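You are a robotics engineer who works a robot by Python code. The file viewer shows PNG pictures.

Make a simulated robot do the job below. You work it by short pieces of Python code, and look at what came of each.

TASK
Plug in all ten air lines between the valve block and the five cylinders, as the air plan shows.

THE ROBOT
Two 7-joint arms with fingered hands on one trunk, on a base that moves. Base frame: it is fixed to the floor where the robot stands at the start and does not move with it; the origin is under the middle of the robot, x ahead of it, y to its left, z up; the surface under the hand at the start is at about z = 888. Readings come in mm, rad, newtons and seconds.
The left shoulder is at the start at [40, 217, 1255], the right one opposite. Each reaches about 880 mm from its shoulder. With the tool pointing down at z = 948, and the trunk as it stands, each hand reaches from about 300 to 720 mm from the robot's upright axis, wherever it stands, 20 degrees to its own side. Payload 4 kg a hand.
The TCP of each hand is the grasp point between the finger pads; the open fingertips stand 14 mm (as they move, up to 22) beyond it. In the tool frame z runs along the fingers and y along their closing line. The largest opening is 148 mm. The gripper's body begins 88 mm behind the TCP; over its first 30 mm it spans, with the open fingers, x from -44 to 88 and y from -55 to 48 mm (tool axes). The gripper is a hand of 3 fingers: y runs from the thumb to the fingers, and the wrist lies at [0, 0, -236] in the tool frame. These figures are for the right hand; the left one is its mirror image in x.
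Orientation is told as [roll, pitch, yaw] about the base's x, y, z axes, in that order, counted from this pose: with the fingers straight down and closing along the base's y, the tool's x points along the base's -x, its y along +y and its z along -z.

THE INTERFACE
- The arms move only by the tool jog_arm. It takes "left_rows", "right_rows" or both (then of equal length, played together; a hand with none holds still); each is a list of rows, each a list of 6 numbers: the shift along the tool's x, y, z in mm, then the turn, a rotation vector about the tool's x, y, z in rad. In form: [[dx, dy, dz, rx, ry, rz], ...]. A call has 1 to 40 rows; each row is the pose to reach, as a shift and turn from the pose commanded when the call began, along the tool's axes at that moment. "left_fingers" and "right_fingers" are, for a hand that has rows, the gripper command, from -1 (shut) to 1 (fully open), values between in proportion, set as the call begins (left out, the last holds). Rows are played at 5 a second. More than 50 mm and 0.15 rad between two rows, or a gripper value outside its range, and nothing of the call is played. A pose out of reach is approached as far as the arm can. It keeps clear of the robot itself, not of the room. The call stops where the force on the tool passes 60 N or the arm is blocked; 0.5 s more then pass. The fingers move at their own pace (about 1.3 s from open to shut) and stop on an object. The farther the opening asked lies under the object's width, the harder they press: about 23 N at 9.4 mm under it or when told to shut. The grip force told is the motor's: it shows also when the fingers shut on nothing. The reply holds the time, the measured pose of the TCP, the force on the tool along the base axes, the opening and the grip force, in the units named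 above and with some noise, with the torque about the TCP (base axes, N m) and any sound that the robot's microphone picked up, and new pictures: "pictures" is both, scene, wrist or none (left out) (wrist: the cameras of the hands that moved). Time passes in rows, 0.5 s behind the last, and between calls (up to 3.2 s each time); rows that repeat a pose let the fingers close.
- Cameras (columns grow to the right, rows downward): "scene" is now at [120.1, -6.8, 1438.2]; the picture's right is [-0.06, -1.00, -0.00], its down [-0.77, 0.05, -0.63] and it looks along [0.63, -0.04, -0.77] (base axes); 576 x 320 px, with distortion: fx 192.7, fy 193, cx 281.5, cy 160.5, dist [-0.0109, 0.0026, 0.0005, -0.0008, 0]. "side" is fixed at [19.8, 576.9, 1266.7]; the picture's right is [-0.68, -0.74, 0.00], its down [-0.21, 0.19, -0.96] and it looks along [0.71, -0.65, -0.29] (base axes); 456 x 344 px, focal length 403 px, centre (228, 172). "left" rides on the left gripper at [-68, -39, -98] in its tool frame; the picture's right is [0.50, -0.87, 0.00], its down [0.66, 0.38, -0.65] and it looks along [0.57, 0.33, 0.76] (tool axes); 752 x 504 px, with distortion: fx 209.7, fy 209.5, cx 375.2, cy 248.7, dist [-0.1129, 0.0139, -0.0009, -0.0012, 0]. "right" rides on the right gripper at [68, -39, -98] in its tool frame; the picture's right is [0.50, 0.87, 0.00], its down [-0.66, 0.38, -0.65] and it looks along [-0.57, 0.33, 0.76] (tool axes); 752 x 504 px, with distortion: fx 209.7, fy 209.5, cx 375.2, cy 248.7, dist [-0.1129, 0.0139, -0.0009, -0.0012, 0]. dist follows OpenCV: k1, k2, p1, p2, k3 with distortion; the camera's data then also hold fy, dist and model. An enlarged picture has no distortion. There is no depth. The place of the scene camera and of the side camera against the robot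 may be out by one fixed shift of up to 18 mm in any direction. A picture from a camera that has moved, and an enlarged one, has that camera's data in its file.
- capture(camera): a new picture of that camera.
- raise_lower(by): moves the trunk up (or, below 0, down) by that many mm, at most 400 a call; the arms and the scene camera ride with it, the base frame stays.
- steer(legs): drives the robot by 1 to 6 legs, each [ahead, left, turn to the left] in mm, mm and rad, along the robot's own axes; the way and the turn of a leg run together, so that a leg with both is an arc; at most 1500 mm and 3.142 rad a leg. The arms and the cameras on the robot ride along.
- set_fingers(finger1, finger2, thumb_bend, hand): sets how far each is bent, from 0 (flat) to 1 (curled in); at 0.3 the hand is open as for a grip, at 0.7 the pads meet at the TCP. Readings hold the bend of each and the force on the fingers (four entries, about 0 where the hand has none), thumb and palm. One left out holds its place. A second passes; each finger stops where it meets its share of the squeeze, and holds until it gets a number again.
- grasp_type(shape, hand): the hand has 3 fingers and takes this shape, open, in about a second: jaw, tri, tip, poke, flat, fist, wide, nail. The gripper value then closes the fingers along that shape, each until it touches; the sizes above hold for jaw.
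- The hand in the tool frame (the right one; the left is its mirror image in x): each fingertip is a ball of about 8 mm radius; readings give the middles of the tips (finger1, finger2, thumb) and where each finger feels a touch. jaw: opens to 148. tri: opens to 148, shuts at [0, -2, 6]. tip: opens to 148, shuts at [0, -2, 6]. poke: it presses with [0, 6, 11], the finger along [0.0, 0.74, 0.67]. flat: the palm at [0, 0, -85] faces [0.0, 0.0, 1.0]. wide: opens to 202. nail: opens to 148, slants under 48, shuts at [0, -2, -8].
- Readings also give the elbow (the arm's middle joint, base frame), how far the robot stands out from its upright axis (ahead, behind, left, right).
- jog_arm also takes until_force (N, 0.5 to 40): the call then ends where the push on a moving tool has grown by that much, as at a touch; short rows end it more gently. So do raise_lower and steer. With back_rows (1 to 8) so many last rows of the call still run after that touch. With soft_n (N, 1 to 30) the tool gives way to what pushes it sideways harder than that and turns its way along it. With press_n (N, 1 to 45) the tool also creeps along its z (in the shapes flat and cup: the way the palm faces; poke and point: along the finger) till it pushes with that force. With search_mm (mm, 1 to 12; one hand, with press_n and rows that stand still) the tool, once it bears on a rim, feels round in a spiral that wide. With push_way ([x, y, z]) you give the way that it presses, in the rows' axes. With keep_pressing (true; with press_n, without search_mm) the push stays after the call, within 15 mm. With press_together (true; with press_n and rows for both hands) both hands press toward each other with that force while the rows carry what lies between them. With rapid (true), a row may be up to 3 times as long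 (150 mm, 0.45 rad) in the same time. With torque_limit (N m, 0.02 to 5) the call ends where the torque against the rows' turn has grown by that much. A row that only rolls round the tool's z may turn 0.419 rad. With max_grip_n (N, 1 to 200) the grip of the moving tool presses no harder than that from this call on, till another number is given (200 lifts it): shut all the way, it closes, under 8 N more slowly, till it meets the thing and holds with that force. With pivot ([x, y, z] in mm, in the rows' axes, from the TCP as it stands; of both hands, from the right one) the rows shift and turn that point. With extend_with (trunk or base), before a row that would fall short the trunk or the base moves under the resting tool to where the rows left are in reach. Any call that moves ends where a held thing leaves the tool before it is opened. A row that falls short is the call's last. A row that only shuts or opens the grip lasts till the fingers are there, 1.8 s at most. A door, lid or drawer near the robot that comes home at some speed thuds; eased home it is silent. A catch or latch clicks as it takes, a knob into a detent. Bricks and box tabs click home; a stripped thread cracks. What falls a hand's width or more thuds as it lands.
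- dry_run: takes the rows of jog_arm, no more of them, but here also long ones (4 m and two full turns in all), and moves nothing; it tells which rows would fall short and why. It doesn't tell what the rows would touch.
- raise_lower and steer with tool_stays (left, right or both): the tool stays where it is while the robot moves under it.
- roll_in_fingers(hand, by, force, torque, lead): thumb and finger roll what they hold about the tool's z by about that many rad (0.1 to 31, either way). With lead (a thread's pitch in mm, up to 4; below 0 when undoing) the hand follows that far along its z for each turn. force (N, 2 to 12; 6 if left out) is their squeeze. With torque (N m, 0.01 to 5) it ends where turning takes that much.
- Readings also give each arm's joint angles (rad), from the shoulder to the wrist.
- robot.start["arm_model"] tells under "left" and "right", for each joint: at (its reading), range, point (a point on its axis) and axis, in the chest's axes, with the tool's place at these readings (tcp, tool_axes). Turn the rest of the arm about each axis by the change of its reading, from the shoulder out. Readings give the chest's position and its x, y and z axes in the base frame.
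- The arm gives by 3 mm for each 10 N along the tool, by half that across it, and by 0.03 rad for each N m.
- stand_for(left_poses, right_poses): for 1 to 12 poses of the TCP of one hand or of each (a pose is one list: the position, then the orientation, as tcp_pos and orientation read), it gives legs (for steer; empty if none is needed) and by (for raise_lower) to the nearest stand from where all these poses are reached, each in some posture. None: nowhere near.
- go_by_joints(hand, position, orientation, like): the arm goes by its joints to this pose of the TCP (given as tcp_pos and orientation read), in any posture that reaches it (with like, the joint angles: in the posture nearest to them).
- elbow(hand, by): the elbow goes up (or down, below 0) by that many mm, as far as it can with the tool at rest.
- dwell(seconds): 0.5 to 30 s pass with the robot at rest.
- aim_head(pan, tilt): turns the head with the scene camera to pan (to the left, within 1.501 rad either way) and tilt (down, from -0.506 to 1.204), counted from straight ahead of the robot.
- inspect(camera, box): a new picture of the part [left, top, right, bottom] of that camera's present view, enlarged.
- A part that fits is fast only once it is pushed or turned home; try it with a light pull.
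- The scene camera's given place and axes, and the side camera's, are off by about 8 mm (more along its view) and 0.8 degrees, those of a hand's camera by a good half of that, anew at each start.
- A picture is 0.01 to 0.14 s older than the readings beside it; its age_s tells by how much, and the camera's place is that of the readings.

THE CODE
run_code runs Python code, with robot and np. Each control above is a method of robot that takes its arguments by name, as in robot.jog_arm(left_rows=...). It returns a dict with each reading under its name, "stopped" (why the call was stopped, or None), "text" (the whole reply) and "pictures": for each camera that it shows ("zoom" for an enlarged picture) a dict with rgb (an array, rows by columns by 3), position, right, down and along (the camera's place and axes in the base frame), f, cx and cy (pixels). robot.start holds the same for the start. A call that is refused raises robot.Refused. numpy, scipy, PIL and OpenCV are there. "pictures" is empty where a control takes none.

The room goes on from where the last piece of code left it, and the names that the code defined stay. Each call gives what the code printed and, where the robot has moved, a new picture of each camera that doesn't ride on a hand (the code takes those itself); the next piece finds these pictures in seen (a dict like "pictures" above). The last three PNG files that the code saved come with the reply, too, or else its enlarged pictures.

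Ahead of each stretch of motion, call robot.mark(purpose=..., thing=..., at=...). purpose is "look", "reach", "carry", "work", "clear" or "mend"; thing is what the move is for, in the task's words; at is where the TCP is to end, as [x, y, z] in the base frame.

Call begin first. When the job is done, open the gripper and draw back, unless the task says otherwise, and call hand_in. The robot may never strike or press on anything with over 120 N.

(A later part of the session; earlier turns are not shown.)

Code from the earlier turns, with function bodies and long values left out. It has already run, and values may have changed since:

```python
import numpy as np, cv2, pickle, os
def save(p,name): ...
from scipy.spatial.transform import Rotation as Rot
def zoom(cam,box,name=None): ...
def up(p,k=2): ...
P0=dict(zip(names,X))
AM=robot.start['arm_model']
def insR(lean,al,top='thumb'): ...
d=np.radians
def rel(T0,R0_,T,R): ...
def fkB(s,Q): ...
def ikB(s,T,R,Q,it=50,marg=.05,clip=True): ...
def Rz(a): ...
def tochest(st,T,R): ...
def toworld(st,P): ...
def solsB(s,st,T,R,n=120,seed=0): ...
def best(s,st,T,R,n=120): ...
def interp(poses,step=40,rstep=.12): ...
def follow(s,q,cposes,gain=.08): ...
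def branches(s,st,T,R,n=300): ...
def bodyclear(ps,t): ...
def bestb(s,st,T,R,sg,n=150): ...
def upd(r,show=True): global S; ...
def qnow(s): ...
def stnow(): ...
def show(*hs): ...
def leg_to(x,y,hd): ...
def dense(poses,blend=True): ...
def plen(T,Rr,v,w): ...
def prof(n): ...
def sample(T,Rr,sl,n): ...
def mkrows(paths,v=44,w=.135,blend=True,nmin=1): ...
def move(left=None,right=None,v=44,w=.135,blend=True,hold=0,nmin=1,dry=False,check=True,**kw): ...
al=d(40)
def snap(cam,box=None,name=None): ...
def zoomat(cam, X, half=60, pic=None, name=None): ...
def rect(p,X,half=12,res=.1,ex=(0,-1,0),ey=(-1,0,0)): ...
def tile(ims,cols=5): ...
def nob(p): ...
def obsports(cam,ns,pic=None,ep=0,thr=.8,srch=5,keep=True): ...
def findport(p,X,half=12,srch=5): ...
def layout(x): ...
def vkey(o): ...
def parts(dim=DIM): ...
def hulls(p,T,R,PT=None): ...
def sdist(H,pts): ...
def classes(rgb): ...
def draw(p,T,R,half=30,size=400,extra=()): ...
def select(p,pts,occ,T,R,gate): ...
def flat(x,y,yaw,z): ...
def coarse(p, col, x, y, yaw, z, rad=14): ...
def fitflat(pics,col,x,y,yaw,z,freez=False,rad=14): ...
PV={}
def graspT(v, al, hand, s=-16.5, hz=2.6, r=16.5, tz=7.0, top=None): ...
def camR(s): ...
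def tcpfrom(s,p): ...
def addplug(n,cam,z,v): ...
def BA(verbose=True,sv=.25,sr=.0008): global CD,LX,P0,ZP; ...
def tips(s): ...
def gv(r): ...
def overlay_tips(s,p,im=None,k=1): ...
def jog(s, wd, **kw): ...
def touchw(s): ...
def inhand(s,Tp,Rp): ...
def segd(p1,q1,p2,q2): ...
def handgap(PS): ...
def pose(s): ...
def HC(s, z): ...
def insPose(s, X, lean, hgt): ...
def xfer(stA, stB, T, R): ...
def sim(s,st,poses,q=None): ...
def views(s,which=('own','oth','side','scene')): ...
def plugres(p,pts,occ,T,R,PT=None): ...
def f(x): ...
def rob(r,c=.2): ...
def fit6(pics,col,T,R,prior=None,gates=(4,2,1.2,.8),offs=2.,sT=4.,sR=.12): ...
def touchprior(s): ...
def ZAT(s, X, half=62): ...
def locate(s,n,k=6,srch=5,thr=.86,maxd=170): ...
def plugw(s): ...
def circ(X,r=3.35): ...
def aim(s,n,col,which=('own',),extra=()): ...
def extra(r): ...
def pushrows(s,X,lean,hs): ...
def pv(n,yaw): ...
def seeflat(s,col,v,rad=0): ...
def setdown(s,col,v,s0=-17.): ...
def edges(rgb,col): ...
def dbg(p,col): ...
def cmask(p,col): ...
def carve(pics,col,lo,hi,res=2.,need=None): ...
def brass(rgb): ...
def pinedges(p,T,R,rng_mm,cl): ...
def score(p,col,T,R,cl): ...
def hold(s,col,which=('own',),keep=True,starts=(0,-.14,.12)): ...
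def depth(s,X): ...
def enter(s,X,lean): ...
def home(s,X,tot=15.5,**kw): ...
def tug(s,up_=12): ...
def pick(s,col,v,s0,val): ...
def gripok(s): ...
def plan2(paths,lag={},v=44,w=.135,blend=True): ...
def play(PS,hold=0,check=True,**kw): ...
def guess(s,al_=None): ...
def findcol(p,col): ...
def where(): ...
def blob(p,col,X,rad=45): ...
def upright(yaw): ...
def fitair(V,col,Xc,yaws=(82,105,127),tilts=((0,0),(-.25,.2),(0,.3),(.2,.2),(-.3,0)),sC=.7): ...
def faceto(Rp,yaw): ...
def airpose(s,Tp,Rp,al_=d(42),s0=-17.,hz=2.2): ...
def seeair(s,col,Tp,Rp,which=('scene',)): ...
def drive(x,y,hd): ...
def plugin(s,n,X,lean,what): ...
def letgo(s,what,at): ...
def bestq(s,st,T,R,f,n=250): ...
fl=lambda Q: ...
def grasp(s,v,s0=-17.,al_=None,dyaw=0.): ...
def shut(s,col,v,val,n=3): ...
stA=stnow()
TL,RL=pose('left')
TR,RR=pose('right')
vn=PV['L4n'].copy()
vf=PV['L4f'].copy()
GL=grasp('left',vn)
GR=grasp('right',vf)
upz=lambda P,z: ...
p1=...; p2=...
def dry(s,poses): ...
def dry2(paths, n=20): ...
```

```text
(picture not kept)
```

```python
parkL=(np.array([560,-400,1110.]),RL)
robot.mark(purpose='clear',thing='blue line at the ejector rear port',at=[560,-400,1110])
PS=plan2({'left':[(TL-RL[:,2]*45,RL),(TL-RL[:,2]*100+[0,0,25],RL),parkL]},v=36); print(handgap(PS),len(PS['left']))
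r=play(PS); show('left')
save(up(snap('scene')),'a.png'); save(snap('left'),'c.png'); save(zoomat('side',[560,-420,980],70),'b.png')
```

```text
[197. 196. 192. 187. 191. 200. 205.] 7
left T [ 559.8 -401.7 1111.2] F [0.5, -0.4, 0.2] tq [0.0, -0.02, -0.01] w 8.0 gf 0.0 q [ 1.55  0.39 -1.2   1.66 -1.86  1.77  2.13]
   tips [[-16.5, 9.4, 6.2], [17.1, 10.4, 5.8], [-0.5, -5.9, 2.1]] ff [0.1, 0.0, 0.1, 0.0, 0.1, 0.0] bend [0.64, 0.64, 0.68] []
t 236.0 base [82.5, -379.0, 0.003] 1209.4
at 236 s; pictures: scene, side, a.png, c.png, b.png
```

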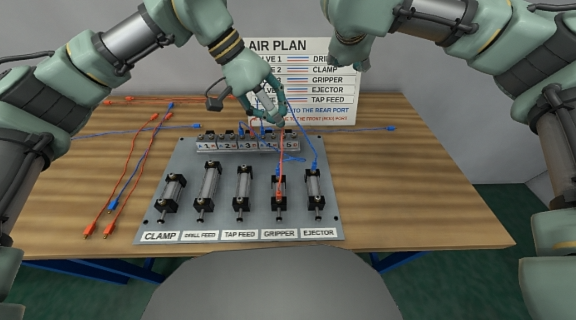

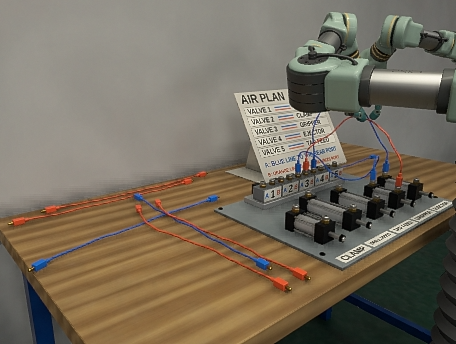

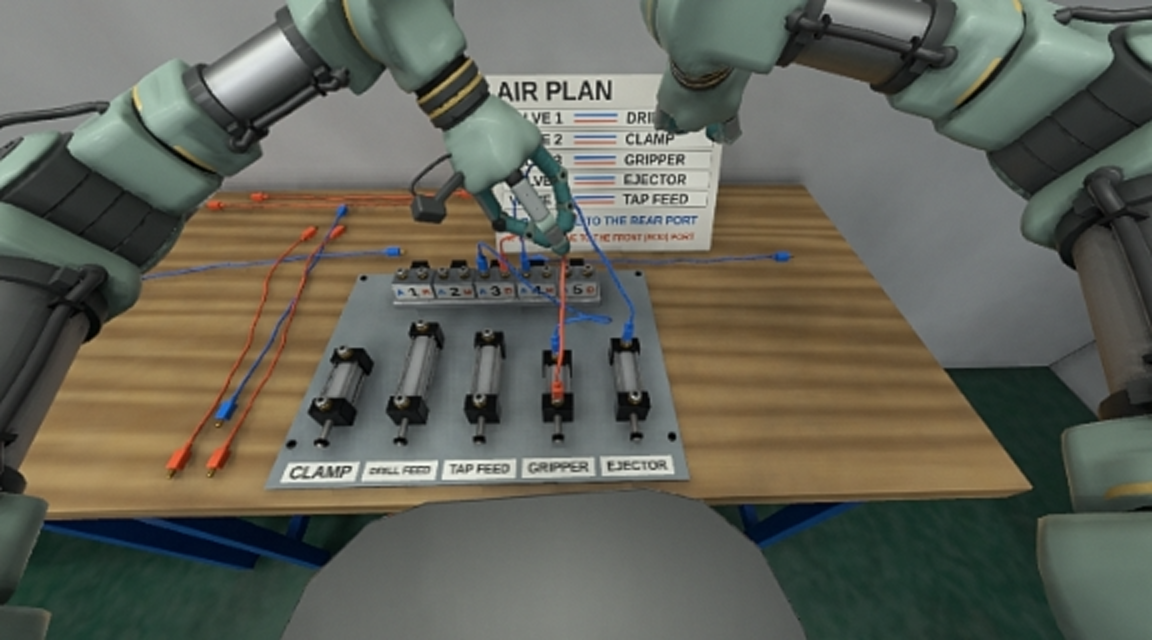

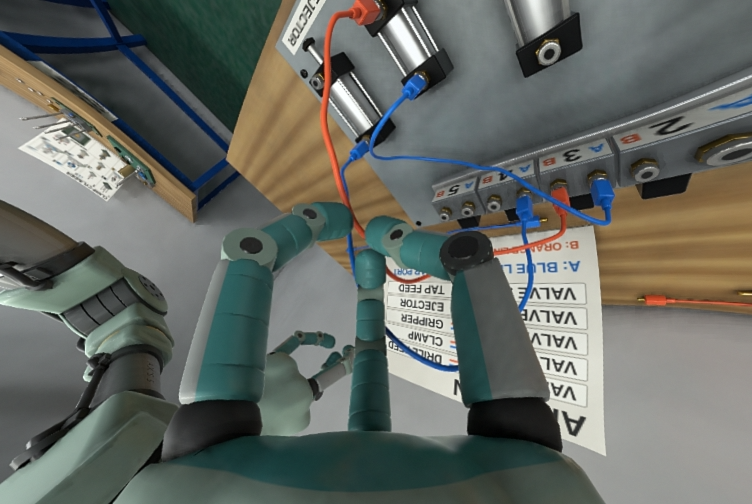

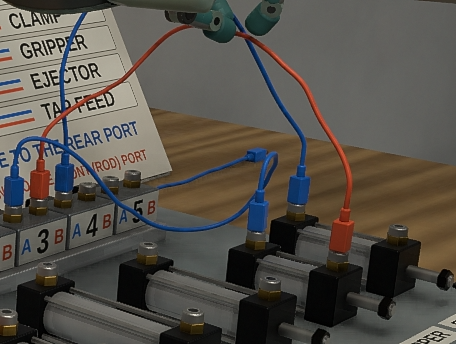

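```python
save(zoom('left',[280,170,480,340]),'a.png'); save(zoomat('side',[565,-400,1120],40),'b.png'); save(zoomat('scene',[565,-400,1120],48),'c.png')
print(tips('left'))
```

```text
[[ 542.09 -408.73 1110.15]
 [ 575.02 -415.41 1111.05]
 [ 560.57 -396.57 1105.99]]
at 236 s; pictures: a.png, b.png, c.png
```

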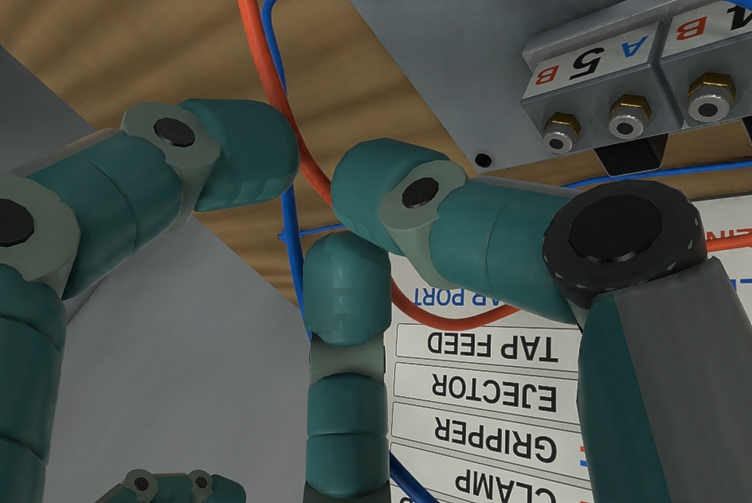

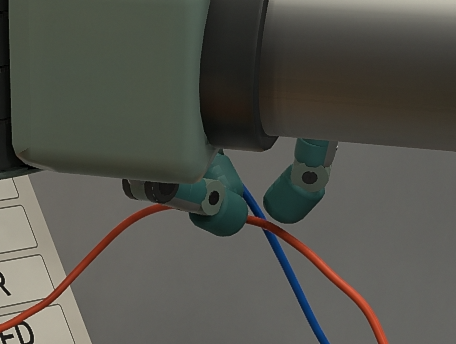

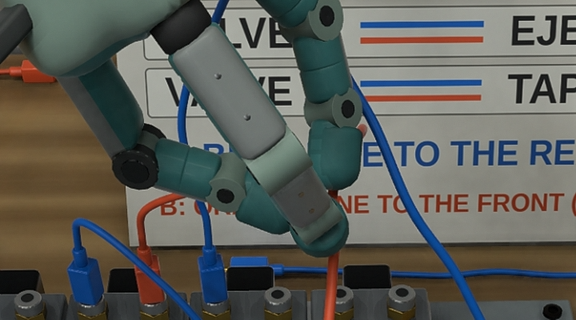

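```python
robot.mark(purpose='reach',thing='orange air line for valve 4 B',at=[float(x) for x in GR[0]])
r=drive(100,-26,d(28)); show()
save(up(snap('scene')),'a.png'); save(up(snap('side')),'b.png'); save(snap('right'),'c.png')
```

```text
left T [ 531.8  182.7 1109.5] F [0.6, 0.0, -0.1] tq [-0.02, 0.0, 0.0] w 8.0 gf 0.1 q [ 1.55  0.39 -1.2   1.65 -1.86  1.77  2.13]
   tips [[-16.5, 9.4, 6.2], [17.1, 10.4, 5.8], [-0.5, -5.9, 2.1]] ff [0.0, 0.0, 0.1, 0.0, 0.0, 0.0] bend [0.64, 0.64, 0.68] []
right T [ 761.1   77.5 1167.8] F [-0.7, 0.2, 0.2] tq [-0.01, -0.03, -0.03] w 7.1 gf 0.0 q [ 1.77  0.57 -1.49  1.81  1.71 -2.27 -0.73]
   tips [[16.8, 8.6, 6.1], [-17.2, 9.4, 5.8], [-0.8, -5.2, 2.5]] ff [0.0, 0.0, 0.0, 0.1, 0.0, 0.0] bend [0.64, 0.64, 0.69] []
t 239.5 base [97.8, -26.0, 0.492] 1209.1
at 240 s; pictures: scene, side, a.png, b.png, c.png
```

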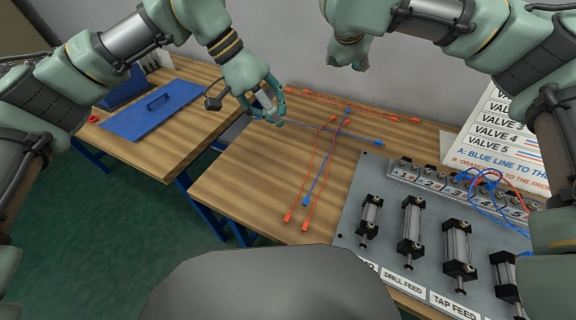

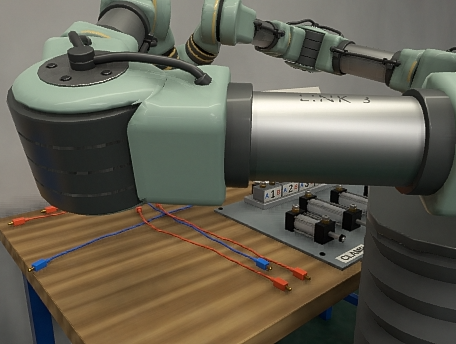

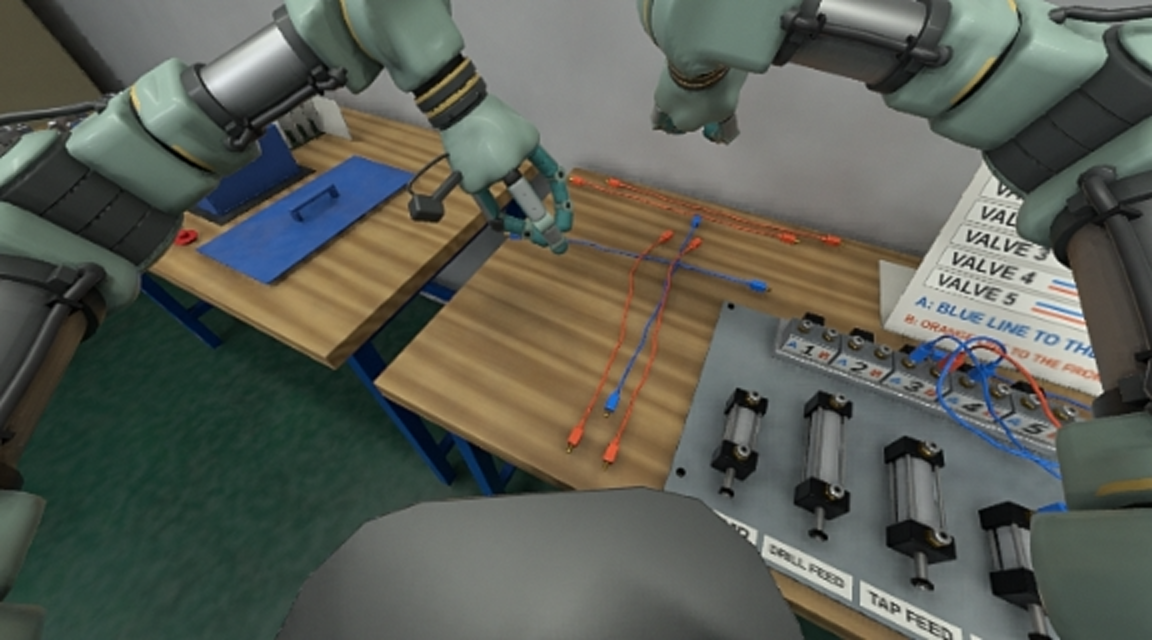

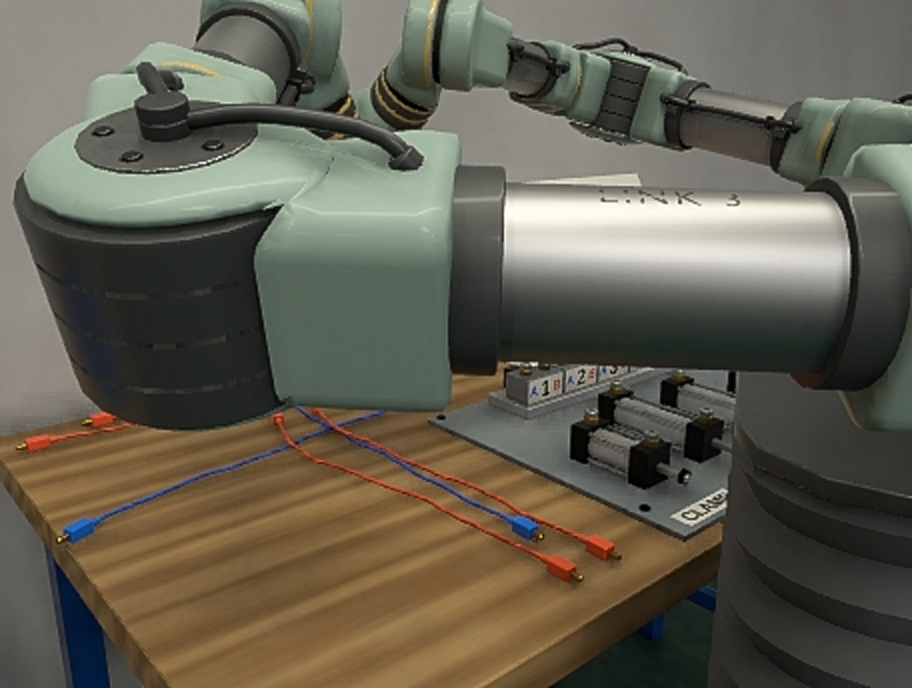

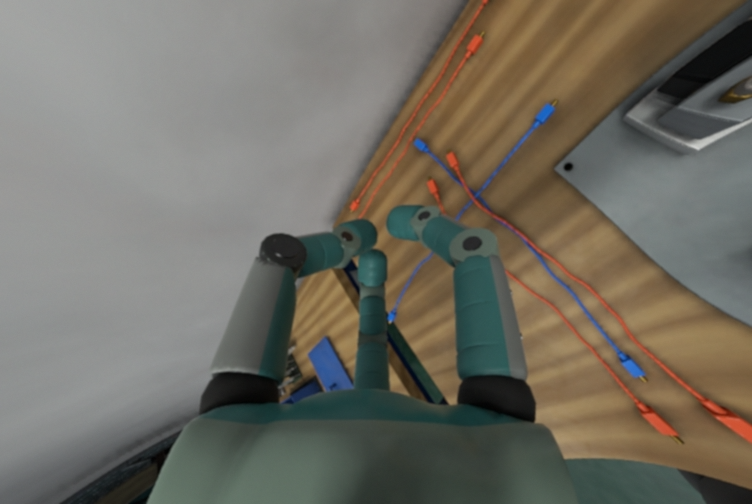

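```python
pre=lambda G,h=15.5:(G[0]+[0,0,h],G[1])
robot.mark(purpose='reach',thing='orange air line, far plug',at=[float(x) for x in GR[0]])
PS=plan2({'right':[pre(GR,70),pre(GR)]}); print(handgap(PS))
r=play(PS,hold=1,right_fingers=gv(19.5)); show('right')
vf,im=seeflat('right','o',PV['L4f'],rad=8); save(im,'a.png'); save(snap('right'),'b.png')
```

```text
[196. 179. 162. 152. 151. 159. 170. 173. 175.]
right T [877.6  93.9 912.3] F [-0.2, -0.2, 0.9] tq [-0.02, 0.02, -0.01] w 23.2 gf 0.1 q [ 1.34  0.2  -1.6   0.83  1.09 -1.73 -0.88]
   tips [[16.8, 8.6, 6.1], [-17.2, 9.4, 5.8], [0.2, -19.3, 6.3]] ff [0.1, 0.0, 0.0, 0.1, 0.0, 0.0] bend [0.64, 0.64, 0.64] []
t 242.7 base [97.8, -26.2, 0.492] 1211.1
plug [894.76  86.84] yaw -24.3 rms 0.06 344 shift [1.44 0.13] 0.3
at 243 s; pictures: scene, side, a.png, b.png
```

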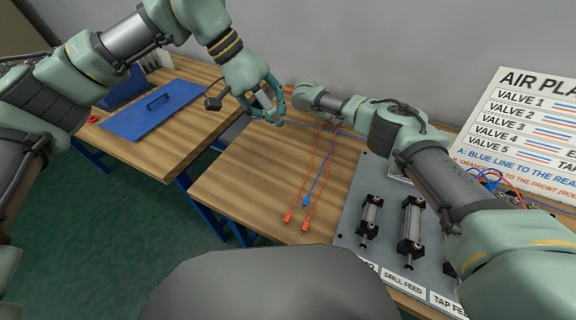

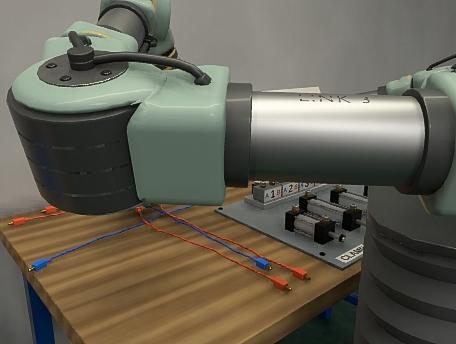

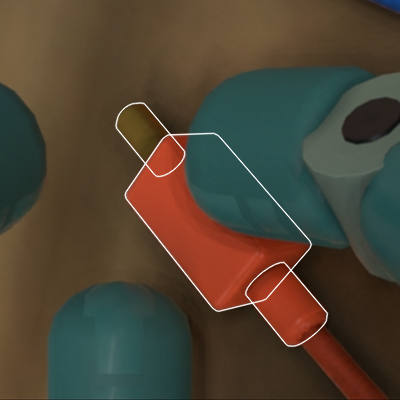

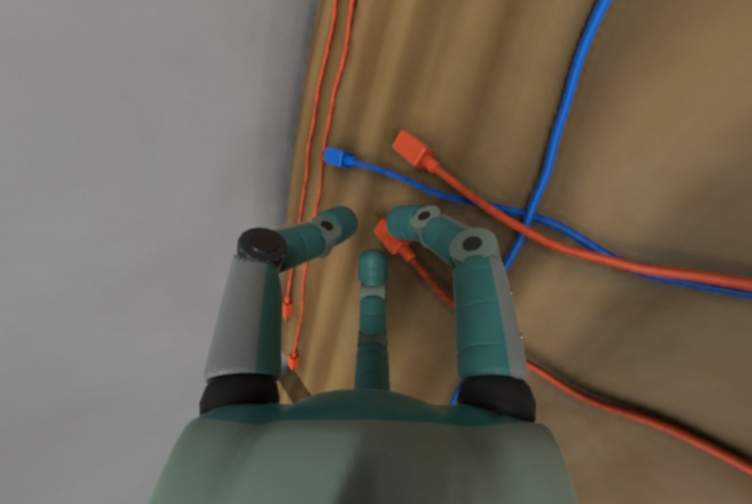

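```python
robot.mark(purpose='reach',thing='orange air line, far plug',at=[float(x) for x in grasp('right',vf)[0]])
ok,vf,ims=pick('right','o',vf,-17.,-.95); print(ok,gripok('right')); save(tile(ims,2),'a.png')
```

```text
plug [894.51  86.88] yaw -23.8 rms 0.09 428 shift [-0.25  0.05] 0.5
F [0.4, -0.3, 1.7] ff [1.1, 0.9, 0.0, 0.0, 0.0, 0.0] tips mid in plug frame [-17.1    1.22   3.14] z 897.8441926020266
shut ff [16.4, 16.4, 0.0, 0.0, 9.9, 0.0] bend [0.69, 0.69, 0.68] w 12.1 F [-0.2, 0.4, 0.1]
right scores [17.2, 17.2, 35.4] rms 0.13 alpha 35.1 face [ 0.01 -3.59 19.6 ] change [ 0.21  0.81 -0.66] 3.3 deg touches [[-16.4, -5.8, 2.5], [-15.0, 6.4, 3.4], [-13.2, -0.1, 6.9]]
True True
at 245 s; pictures: scene, side, a.png
```

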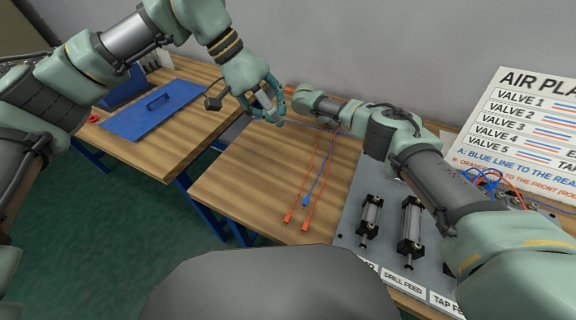

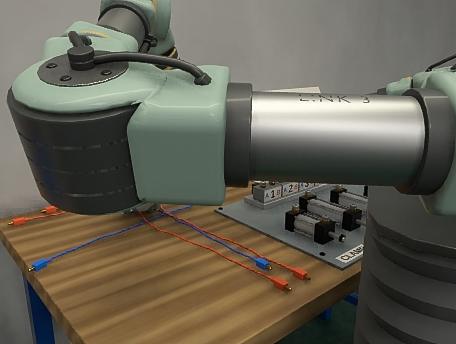

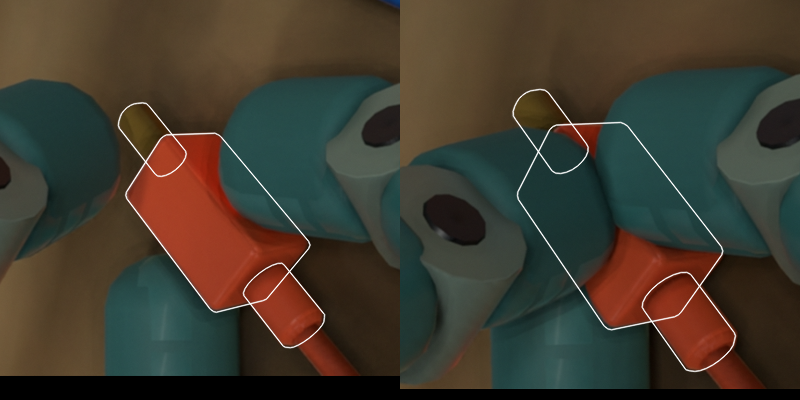

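```python
TR,RR=pose('right')
midR=insPose('right',[782,62,965],d(-75),0)
liftR=(TR+[-8,0,28],RR)
PS=plan2({'right':[liftR,midR],'left':[pre(GL,110),pre(GL)]},lag={'left':3}); print(handgap(PS),len(PS['left']))
print(sim('left',stnow(),[pose('left'),pre(GL,110),GL]),sim('right',stnow(),[pose('right'),liftR,midR]))
rows={s+'_rows':[[float(x) for x in rel(*pose(s),T,R)] for T,R in p] for s,p in PS.items()}
print(robot.dry_run(**rows)['text'][:400])
for i in range(0,len(PS['left']),2): print(i,PS['left'][i][0],PS['left'][i][0]-236*PS['left'][i][1][:,2],PS['right'][i][0],PS['right'][i][0]-236*PS['right'][i][1][:,2])
save(np.zeros((8,8,3),np.uint8),'a.png')
```

```text
[171. 172. 186. 206. 232. 257. 278. 295. 307. 315. 317. 316. 311. 299. 282. 262. 243. 223. 210. 204.] 20
(array([ 1.39, -0.22, -1.87,  1.01, -1.96,  2.43,  2.94]), np.float64(0.04), np.float64(0.0)) (array([ 1.26,  0.63, -0.96,  0.96,  2.23, -1.8 , -0.5 ]), np.float64(0.59), np.float64(0.0))
every row is in reach
left fingertips at the last pose, as now bent (base frame): [[419.0, 76.0, 901.0], [421.0, 110.0, 901.0], [413.0, 93.0, 915.0]]
right fingertips at the last pose, as now bent (base frame): [[773.0, 56.0, 982.0], [794.0, 61.0, 981.0], [785.0, 50.0, 978.0]]
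0 [ 533.45  181.06 1110.4 ] [ 497.39  294.58 1314.13] [874.44  94.03 912.74] [ 710.41  167.98 1065.46]
2 [ 533.45  181.06 1110.4 ] [ 497.39  294.58 1314.13] [859.45  88.67 932.4 ] [ 724.58  151.49 1115.59]
4 [ 523.24  173.26 1101.16] [ 499.2   267.73 1316.09] [846.04  82.48 941.45] [ 747.38  123.33 1151.91]
6 [ 506.24  160.26 1085.77] [ 508.1   224.24 1312.93] [832.62  76.29 950.51] [ 770.5    86.88 1177.94]
8 [ 489.24  147.26 1070.38] [ 522.77  184.14 1301.06] [819.2   70.09 959.56] [ 791.41   44.22 1192.49]
10 [ 472.24  134.27 1054.99] [ 541.02  149.28 1280.25] [805.78  63.9  968.61] [ 807.75   -2.13 1195.18]
12 [ 455.23  121.27 1039.6 ] [ 560.43  121.18 1250.86] [792.36  57.71 977.67] [ 817.46  -49.41 1186.46]
14 [ 438.23  108.27 1024.21] [ 578.5   100.88 1213.86] [784.31  53.99 983.1 ] [ 819.42  -77.03 1176.22]
16 [ 421.23   95.27 1005.72] [ 592.8    88.87 1167.63] [784.31  53.99 983.1 ] [ 819.42  -77.03 1176.22]
18 [419.    93.56 929.45] [ 594.29   87.91 1087.37] [784.31  53.99 983.1 ] [ 819.42  -77.03 1176.22]
at 245 s; pictures: scene, side, a.png
```

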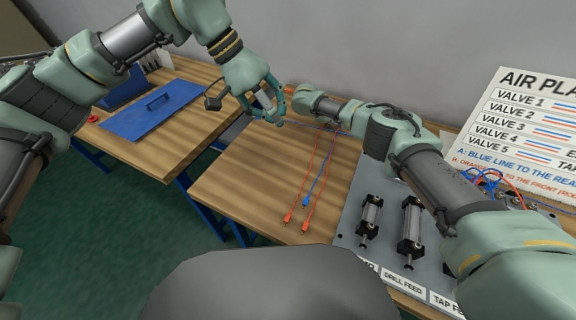

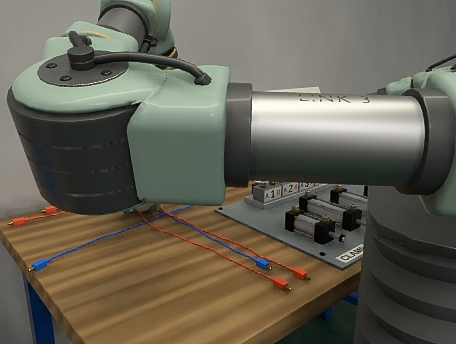

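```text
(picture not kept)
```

```python
robot.mark(purpose='reach',thing='orange air line, near plug',at=[float(x) for x in GL[0]])
PS=plan2({'right':[liftR,midR],'left':[pre(GL,100),pre(GL,22)]},lag={'left':2})
r=play(PS,hold=1,left_fingers=gv(19.5)); show()
vn,im=seeflat('left','o',PV['L4n'],rad=14); save(im,'a.png'); save(snap('left'),'b.png'); save(snap('right'),'c.png')
```

```text
left T [420.   93.9 919.5] F [-0.4, -0.5, 0.5] tq [0.0, -0.02, -0.04] w 23.9 gf 0.0 q [ 1.45 -0.2  -1.86  1.1  -1.9   2.42  3.02]
   tips [[-16.5, 9.4, 6.2], [17.1, 10.4, 5.8], [-0.5, -18.6, 5.4]] ff [0.0, 0.0, 0.0, 0.0, 0.1, 0.0] bend [0.64, 0.64, 0.63] []
right T [784.7  55.4 983.9] F [-0.1, 0.7, 0.8] tq [-0.05, 0.0, 0.03] w 11.1 gf 18.6 q [ 1.27  0.67 -0.98  1.02  2.24 -1.78 -0.47]
   tips [[11.3, 4.4, 3.2], [-11.0, 4.3, 5.0], [0.1, -6.2, 1.6]] ff [19.3, 19.0, 0.0, 0.0, 5.2, 0.0] bend [0.69, 0.69, 0.68] [('right_touch', [[7.4, 3.7, 4.4], [-5.4, 4.2, 4.5], [0.2, -1.0, 4.8]])]
t 250.5 base [97.8, -26.2, 0.492] 1209.7
plug [396.86  93.29] yaw 179.0 rms 0.15 311 shift [-5.69 -0.8 ] 0.8
at 250 s; pictures: scene, side, a.png, b.png, c.png
```

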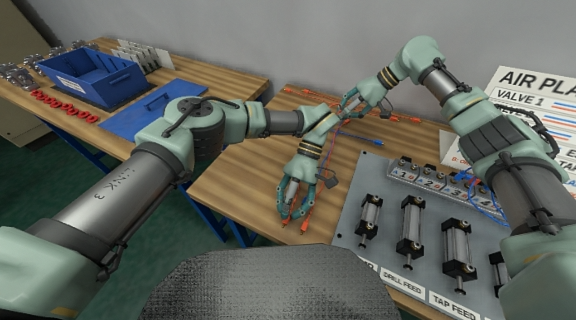

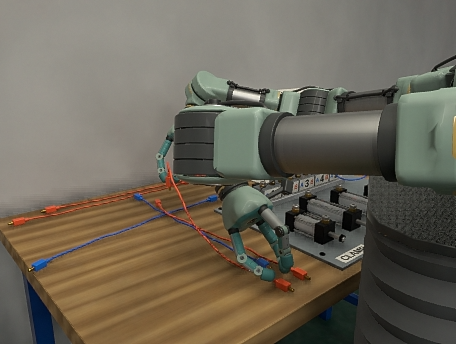

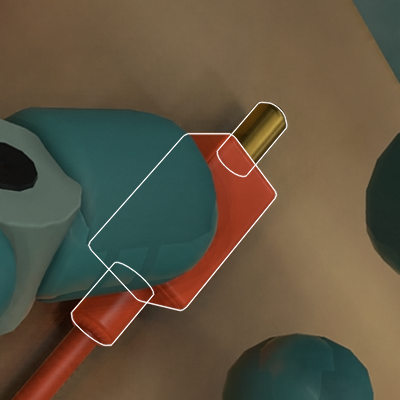

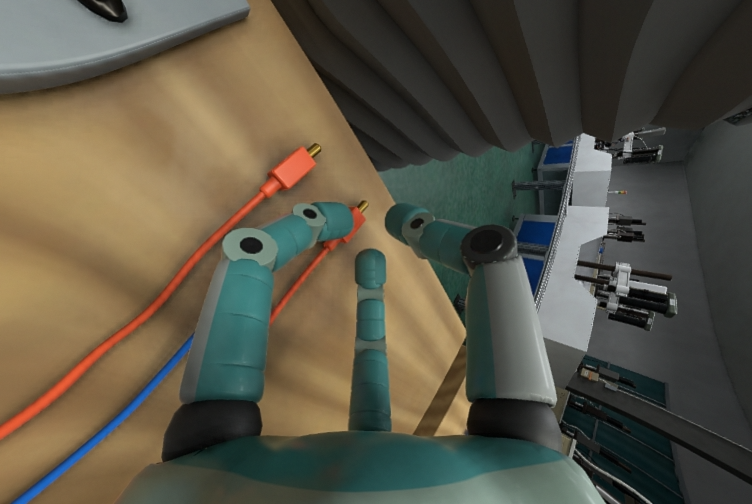

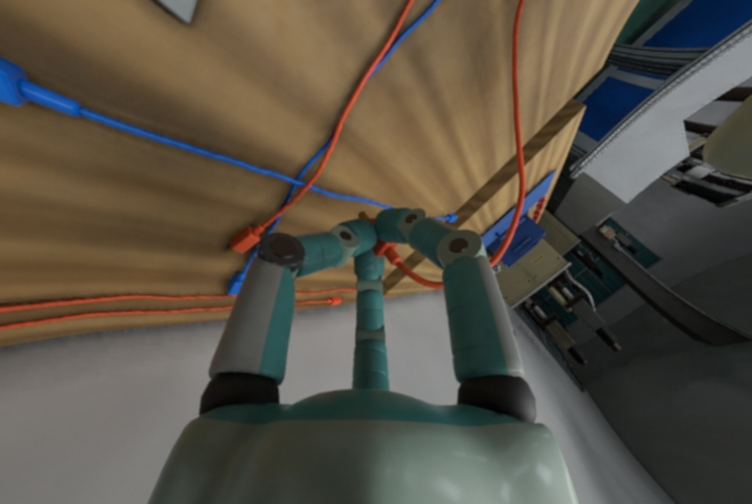

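```python
G=grasp('left',vn); t=robot.dry_run(left_rows=[[float(x) for x in rel(*pose('left'),*G)]])['text']; print(t[:200])
if 'every row' in t:
    robot.mark(purpose='reach',thing='orange air line, near plug',at=[float(x) for x in G[0]])
    ok,vn,ims=pick('left','o',vn,-17.,-.95); print(ok,gripok('left')); save(tile(ims,2),'a.png'); show('left')
```

```text
every row is in reach
left fingertips at the last pose, as now bent (base frame): [[413.0, 76.0, 885.0], [414.0, 110.0, 884.0], [395.0, 93.0, 906.0]]
plug [394.05  93.63] yaw 181.4 rms 0.12 445 shift [-2.82  0.34] 2.4
F [1.9, -0.1, 6.7] ff [2.6, 3.5, 0.0, 0.0, 0.0, 0.1] tips mid in plug frame [-18.41   1.24   3.07] z 898.2811721655439
shut ff [16.8, 16.7, 0.0, 0.0, 12.3, 0.0] bend [0.69, 0.69, 0.68] w 11.4 F [-1.6, 0.4, 1.3]
left scores [32.4, 47.3, 32.9] rms 0.14 alpha 39.5 face [ 0.48 -5.08 20.18] change [-0.27 -0.73  0.62] 1.6 deg touches [[-16.8, 6.3, 3.7], [-17.8, -6.4, 3.9], [-11.6, 0.8, 6.3]]
True True
left T [411.8  92.6 895.9] F [-1.6, 0.4, 1.3] tq [0.02, 0.04, -0.02] w 11.4 gf 20.2 q [ 1.36 -0.17 -1.79  1.11 -2.02  2.44  3.04]
   tips [[-10.9, 3.3, 4.9], [12.3, 3.8, 3.3], [-0.1, -6.6, 1.5]] ff [16.8, 16.7, 0.0, 0.0, 12.3, 0.0] bend [0.69, 0.69, 0.68] [('left_touch', [[-5.6, 2.9, 4.8], [7.1, 3.2, 4.0], [-0.2, -2.5, 7.2]])]
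t 253.4 base [97.8, -26.2, 0.492] 1210.0
at 253 s; pictures: scene, side, a.png
```

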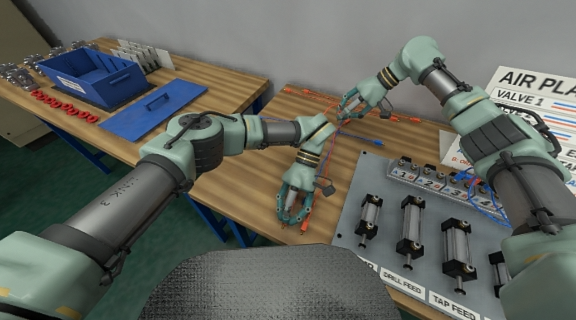

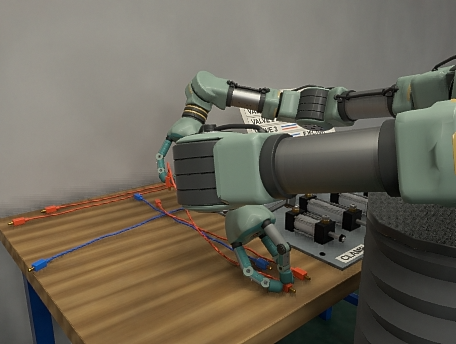

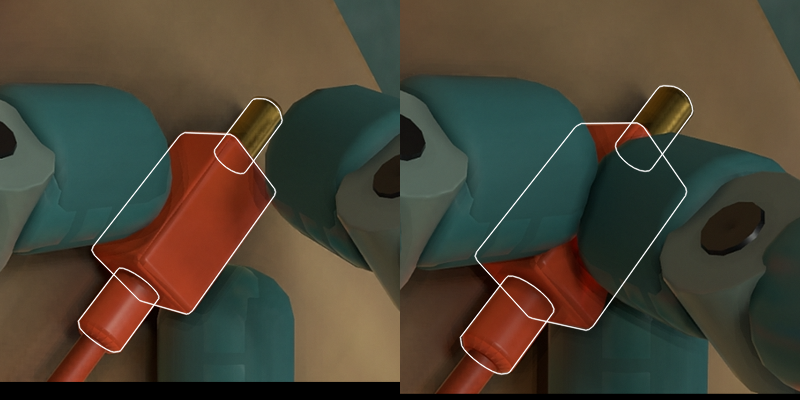

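```python
stA=stnow(); TL,RL=pose('left'); TR,RR=pose('right')
def evalins(stB,nL,leanL,nR,leanR,preL=[],preR=[],hv=120):
    out=[]
    for s,n,le,pr in (('left',nL,leanL,preL),('right',nR,leanR,preR)):
        H=insPose(s,P0[n],d(le),hv); Hx=xfer(stnow(),stB,*H)
        q1,m1,w1=sim(s,stnow(),[pose(s)]+pr+[Hx]); q2,m2,w2=sim(s,stB,[H,insPose(s,P0[n],d(le),0)],q1)
        out.append('%s %s m %.2f/%.2f w %.0f/%.0f q %s'%(s[0],Hx[0].round(),m1,m2,w1,w2,q2.round(1)))
    return out
liftL=(TL+[8,0,40],RL)
for stB in [(85,-379,0,1210),(85,-430,0,1210),(60,-430,0,1210),(85,-400,d(-10),1210),(85,-450,d(10),1210)]:
    for le in (90,120,150,180):
        o=evalins(stB,'ejF',le,'4B',-80,[liftL]); print(stB[:2],round(np.degrees(stB[2])),le,o[0], o[1] if le==90 else '')
save(up(snap('scene')),'a.png')
```

```text
(85, -379) 0 90 l [ 468.   46. 1082.] m 0.00/0.31 w 7/0 q [ 0.9  0.2 -1.   2.1 -2.6  1.8  2.6] r [ 632.  235. 1089.] m 0.46/0.54 w 0/0 q [ 1.2  0.3 -1.   1.1  2.2 -1.8 -0.4]
(85, -379) 0 120 l [ 464.   42. 1082.] m 0.00/0.00 w 78/142 q [ 0.9  0.2 -1.2  2.3 -2.9  2.   3. ] 
(85, -379) 0 150 l [ 463.   38. 1082.] m 0.00/0.00 w 335/423 q [ 1.1  0.1 -1.3  2.5 -2.9  2.4  3. ] 
(85, -379) 0 180 l [ 465.   33. 1082.] m 0.00/0.00 w 477/577 q [ 1.3 -0.  -1.4  2.3 -2.9  2.9  3. ] 
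(85, -430) 0 90 l [ 443.   91. 1082.] m 0.00/0.28 w 8/0 q [ 0.9  0.4 -0.9  2.2 -2.5  1.8  2.5] r [ 608.  280. 1089.] m 0.52/0.59 w 0/0 q [ 1.3  0.2 -1.   1.   2.1 -1.8 -0.4]
(85, -430) 0 120 l [ 440.   87. 1082.] m 0.00/0.00 w 39/108 q [ 0.9  0.3 -1.1  2.4 -2.9  2.   3. ] 
(85, -430) 0 150 l [ 439.   83. 1082.] m 0.00/0.00 w 313/380 q [ 1.   0.2 -1.2  2.5 -2.9  2.4  3. ] 
(85, -430) 0 180 l [ 441.   78. 1082.] m 0.00/0.00 w 466/567 q [ 1.3  0.1 -1.4  2.5 -2.9  2.9  3. ] 
(60, -430) 0 90 l [ 465.  102. 1082.] m 0.00/0.37 w 5/0 q [ 0.9  0.4 -1.   2.1 -2.4  1.7  2.5] r [ 630.  292. 1089.] m 0.50/0.51 w 0/0 q [ 1.3  0.1 -1.   0.8  2.1 -1.8 -0.6]
(60, -430) 0 120 l [ 462.   99. 1082.] m 0.00/0.00 w 20/70 q [ 0.9  0.3 -1.1  2.4 -2.9  1.9  3. ] 
(60, -430) 0 150 l [ 461.   94. 1082.] m 0.00/0.00 w 293/379 q [ 1.   0.3 -1.2  2.5 -2.9  2.4  3. ] 
(60, -430) 0 180 l [ 463.   90. 1082.] m 0.00/0.00 w 453/554 q [ 1.2  0.1 -1.3  2.4 -2.9  2.8  3. ] 
(85, -400) -10 90 l [ 436.  125. 1082.] m 0.00/0.19 w 12/0 q [ 0.8  0.4 -0.9  2.3 -2.6  1.9  2.6] r [ 565.  340. 1089.] m 0.33/0.34 w 0/0 q [ 1.3 -0.1 -1.   0.7  2.2 -1.8 -0.6]
(85, -400) -10 120 l [ 434.  121. 1082.] m 0.00/0.00 w 103/176 q [ 0.9  0.4 -1.1  2.5 -2.9  2.1  3. ] 
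(85, -400) -10 150 l [ 434.  117. 1082.] m 0.00/0.00 w 340/409 q [ 1.1  0.3 -1.2  2.5 -2.9  2.6  3. ] 
(85, -400) -10 180 l [ 436.  113. 1082.] m 0.00/0.00 w 491/589 q [ 1.3  0.1 -1.4  2.5 -2.9  2.9  3. ] 
(85, -450) 10 90 l [ 452.   48. 1082.] m 0.00/0.40 w 2/0 q [ 0.9  0.3 -1.   2.1 -2.4  1.7  2.4] r [ 647.  206. 1089.] m 0.53/0.61 w 0/0 q [ 1.2  0.4 -1.   1.3  2.1 -1.7 -0.3]
(85, -450) 10 120 l [ 449.   45. 1082.] m 0.00/0.00 w 19/37 q [ 0.9  0.2 -1.2  2.3 -2.9  1.9  3. ] 
(85, -450) 10 150 l [ 447.   41. 1082.] m 0.00/0.00 w 273/357 q [ 1.   0.2 -1.3  2.5 -2.9  2.3  3. ] 
(85, -450) 10 180 l [ 447.   36. 1082.] m 0.00/0.00 w 442/542 q [ 1.2  0.  -1.4  2.4 -2.9  2.8  3. ]
at 253 s; pictures: a.png
```

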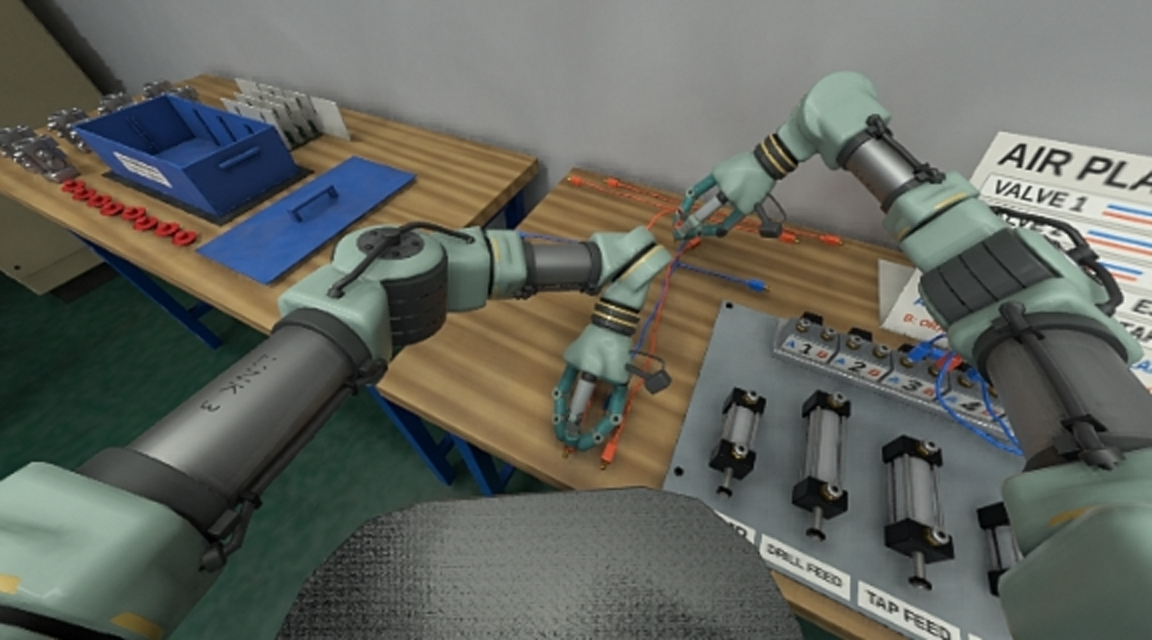

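```python
liftL=(TL+[14,4,45],Rz(d(14))@RL)
for stB in [(75,-430,d(5),1210),(75,-430,d(0),1210),(75,-410,d(5),1210),(80,-440,d(8),1210)]:
    for le in (88,95):
        o=evalins(stB,'ejF',le,'4B',-80,[liftL]); print(stB[:2],round(np.degrees(stB[2])),le,o[0], o[1] if le==88 else '')
stB=(75,-430,d(5),1210); leanL=d(92); leanR=d(-80)
HL=insPose('left',P0['ejF'],leanL,135); HR=insPose('right',P0['4B'],leanR,125)
PS=plan2({'left':[liftL,xfer(stA,stB,*HL)],'right':[xfer(stA,stB,*HR)]},lag={'right':4}); print(handgap(PS),len(PS['left']))
for i in range(0,len(PS['left']),2): print(i,PS['left'][i][0],PS['right'][i][0],np.linalg.norm(PS['left'][i][0]-PS['right'][i][0]).round())
rows={s+'_rows':[[float(x) for x in rel(*pose(s),T,R)] for T,R in p] for s,p in PS.items()}
print(robot.dry_run(**rows)['text'][:400]); save(np.zeros((8,8,3),np.uint8),'a.png')
```

```text
(75, -430) 5 88 l [ 462.   64. 1082.] m 0.00/0.41 w 27/0 q [ 0.9  0.3 -1.   2.1 -2.4  1.7  2.4] r [ 642.  238. 1089.] m 0.52/0.57 w 0/0 q [ 1.2  0.3 -1.   1.1  2.1 -1.8 -0.4]
(75, -430) 5 95 l [ 461.   64. 1082.] m 0.00/0.32 w 27/0 q [ 0.9  0.3 -1.   2.1 -2.5  1.8  2.5] 
(75, -430) 0 88 l [ 453.   95. 1082.] m 0.00/0.34 w 27/0 q [ 0.9  0.4 -0.9  2.2 -2.5  1.8  2.4] r [ 616.  285. 1089.] m 0.52/0.56 w 0/0 q [ 1.3  0.2 -1.   0.9  2.1 -1.8 -0.5]
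(75, -430) 0 95 l [ 452.   95. 1082.] m 0.00/0.27 w 27/0 q [ 0.8  0.3 -0.9  2.2 -2.6  1.8  2.6] 
(75, -410) 5 88 l [ 470.   46. 1082.] m 0.00/0.42 w 27/0 q [ 0.9  0.2 -1.   2.1 -2.4  1.7  2.4] r [ 649.  220. 1089.] m 0.49/0.55 w 0/0 q [ 1.2  0.3 -1.   1.1  2.2 -1.8 -0.4]
(75, -410) 5 95 l [ 469.   45. 1082.] m 0.00/0.30 w 27/0 q [ 0.9  0.2 -1.   2.1 -2.6  1.8  2.6] 
(80, -440) 8 88 l [ 458.   53. 1082.] m 0.00/0.42 w 27/0 q [ 0.9  0.3 -1.   2.1 -2.4  1.7  2.4] r [ 647.  217. 1089.] m 0.52/0.60 w 0/0 q [ 1.2  0.4 -1.   1.2  2.1 -1.7 -0.3]
(80, -440) 8 95 l [ 457.   52. 1082.] m 0.00/0.34 w 27/0 q [ 0.9  0.3 -1.   2.1 -2.5  1.8  2.5] 
[209. 219. 244. 263. 269. 263. 252. 242. 235. 228. 227. 231. 237. 240. 242. 242. 242. 242.] 18
0 [415.18  93.45 905.4 ] [785.2   55.09 983.37] 380.0
2 [427.86  94.99 948.25] [785.2   55.09 983.37] 361.0
4 [432.58  90.59 969.25] [776.22  66.54 990.3 ] 345.0
6 [437.28  86.2  990.15] [ 735.83  118.09 1021.49] 302.0
8 [ 441.97   81.8  1011.05] [ 690.95  175.36 1056.15] 270.0
10 [ 446.67   77.4  1031.95] [ 650.56  226.9  1087.34] 259.0
12 [ 451.37   73.   1052.84] [ 641.58  238.35 1094.28] 255.0
14 [ 456.06   68.6  1073.74] [ 641.58  238.35 1094.28] 252.0
16 [ 460.29   64.65 1092.55] [ 641.58  238.35 1094.28] 251.0
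every row is in reach
left fingertips at the last pose, as now bent (base frame): [[452.0, 54.0, 1095.0], [473.0, 64.0, 1096.0], [459.0, 67.0, 1091.0]]
right fingertips at the last pose, as now bent (base frame): [[628.0, 237.0, 1093.0], [647.0, 248.0, 1092.0], [643.0, 234.0, 1088.0]]
at 253 s; pictures: scene, side, a.png
```

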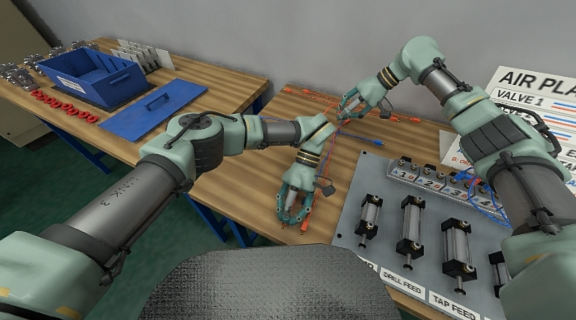

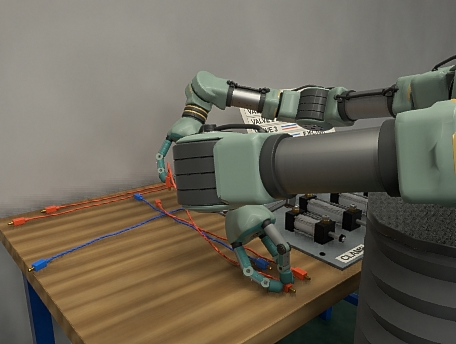

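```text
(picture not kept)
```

```python
liftL=(TL+[14,0,42],Rz(d(-7))@RL)
print(evalins(stB,'ejF',92,'4B',-80,[liftL]))
PS=plan2({'left':[liftL,xfer(stA,stB,*HL)],'right':[xfer(stA,stB,*HR)]},lag={'right':4}); print(handgap(PS))
robot.mark(purpose='carry',thing='orange air line to valve 4 B and the ejector front port',at=[float(x) for x in HR[0]])
r=play(PS); show(); save(up(snap('scene')),'a.png')
```

```text
['l [ 461.   64. 1082.] m 0.04/0.37 w 0/0 q [ 0.9  0.3 -1.   2.1 -2.5  1.7  2.5]', 'r [ 642.  238. 1089.] m 0.52/0.57 w 0/0 q [ 1.2  0.3 -1.   1.1  2.1 -1.8 -0.4]']
[204. 211. 235. 261. 275. 277. 272. 263. 253. 245. 242. 241. 242. 243. 242. 242.]
left T [ 461.    63.9 1096.2] F [0.3, 0.4, -0.2] tq [0.01, 0.01, 0.01] w 8.6 gf 13.9 q [ 1.32  0.29 -1.01  2.15 -2.16  1.71  2.77]
   tips [[-11.1, 3.2, 5.6], [12.0, 3.9, 4.9], [0.0, -4.8, 1.2]] ff [12.3, 12.5, 0.1, 0.1, 8.3, 0.0] bend [0.68, 0.68, 0.69] [('left_touch', [[-5.9, 2.2, 6.3], [6.8, 2.4, 5.4], [-0.2, -1.2, 6.3]])]
right T [ 641.7  235.8 1093.9] F [0.8, 0.0, 0.0] tq [0.0, 0.01, 0.01] w 10.7 gf 17.8 q [ 1.5   0.34 -1.1   1.13  2.38 -1.87 -0.21]
   tips [[10.8, 4.0, 5.1], [-11.0, 4.3, 5.0], [-0.1, -5.4, 2.8]] ff [20.2, 20.3, 0.0, 0.1, 3.5, 0.1] bend [0.69, 0.69, 0.68] [('right_touch', [[6.7, 3.9, 5.8], [-6.8, 4.2, 5.1], [0.9, -0.6, 6.6]])]
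t 258.1 base [97.8, -26.2, 0.492] 1210.6
at 258 s; pictures: scene, side, a.png
```

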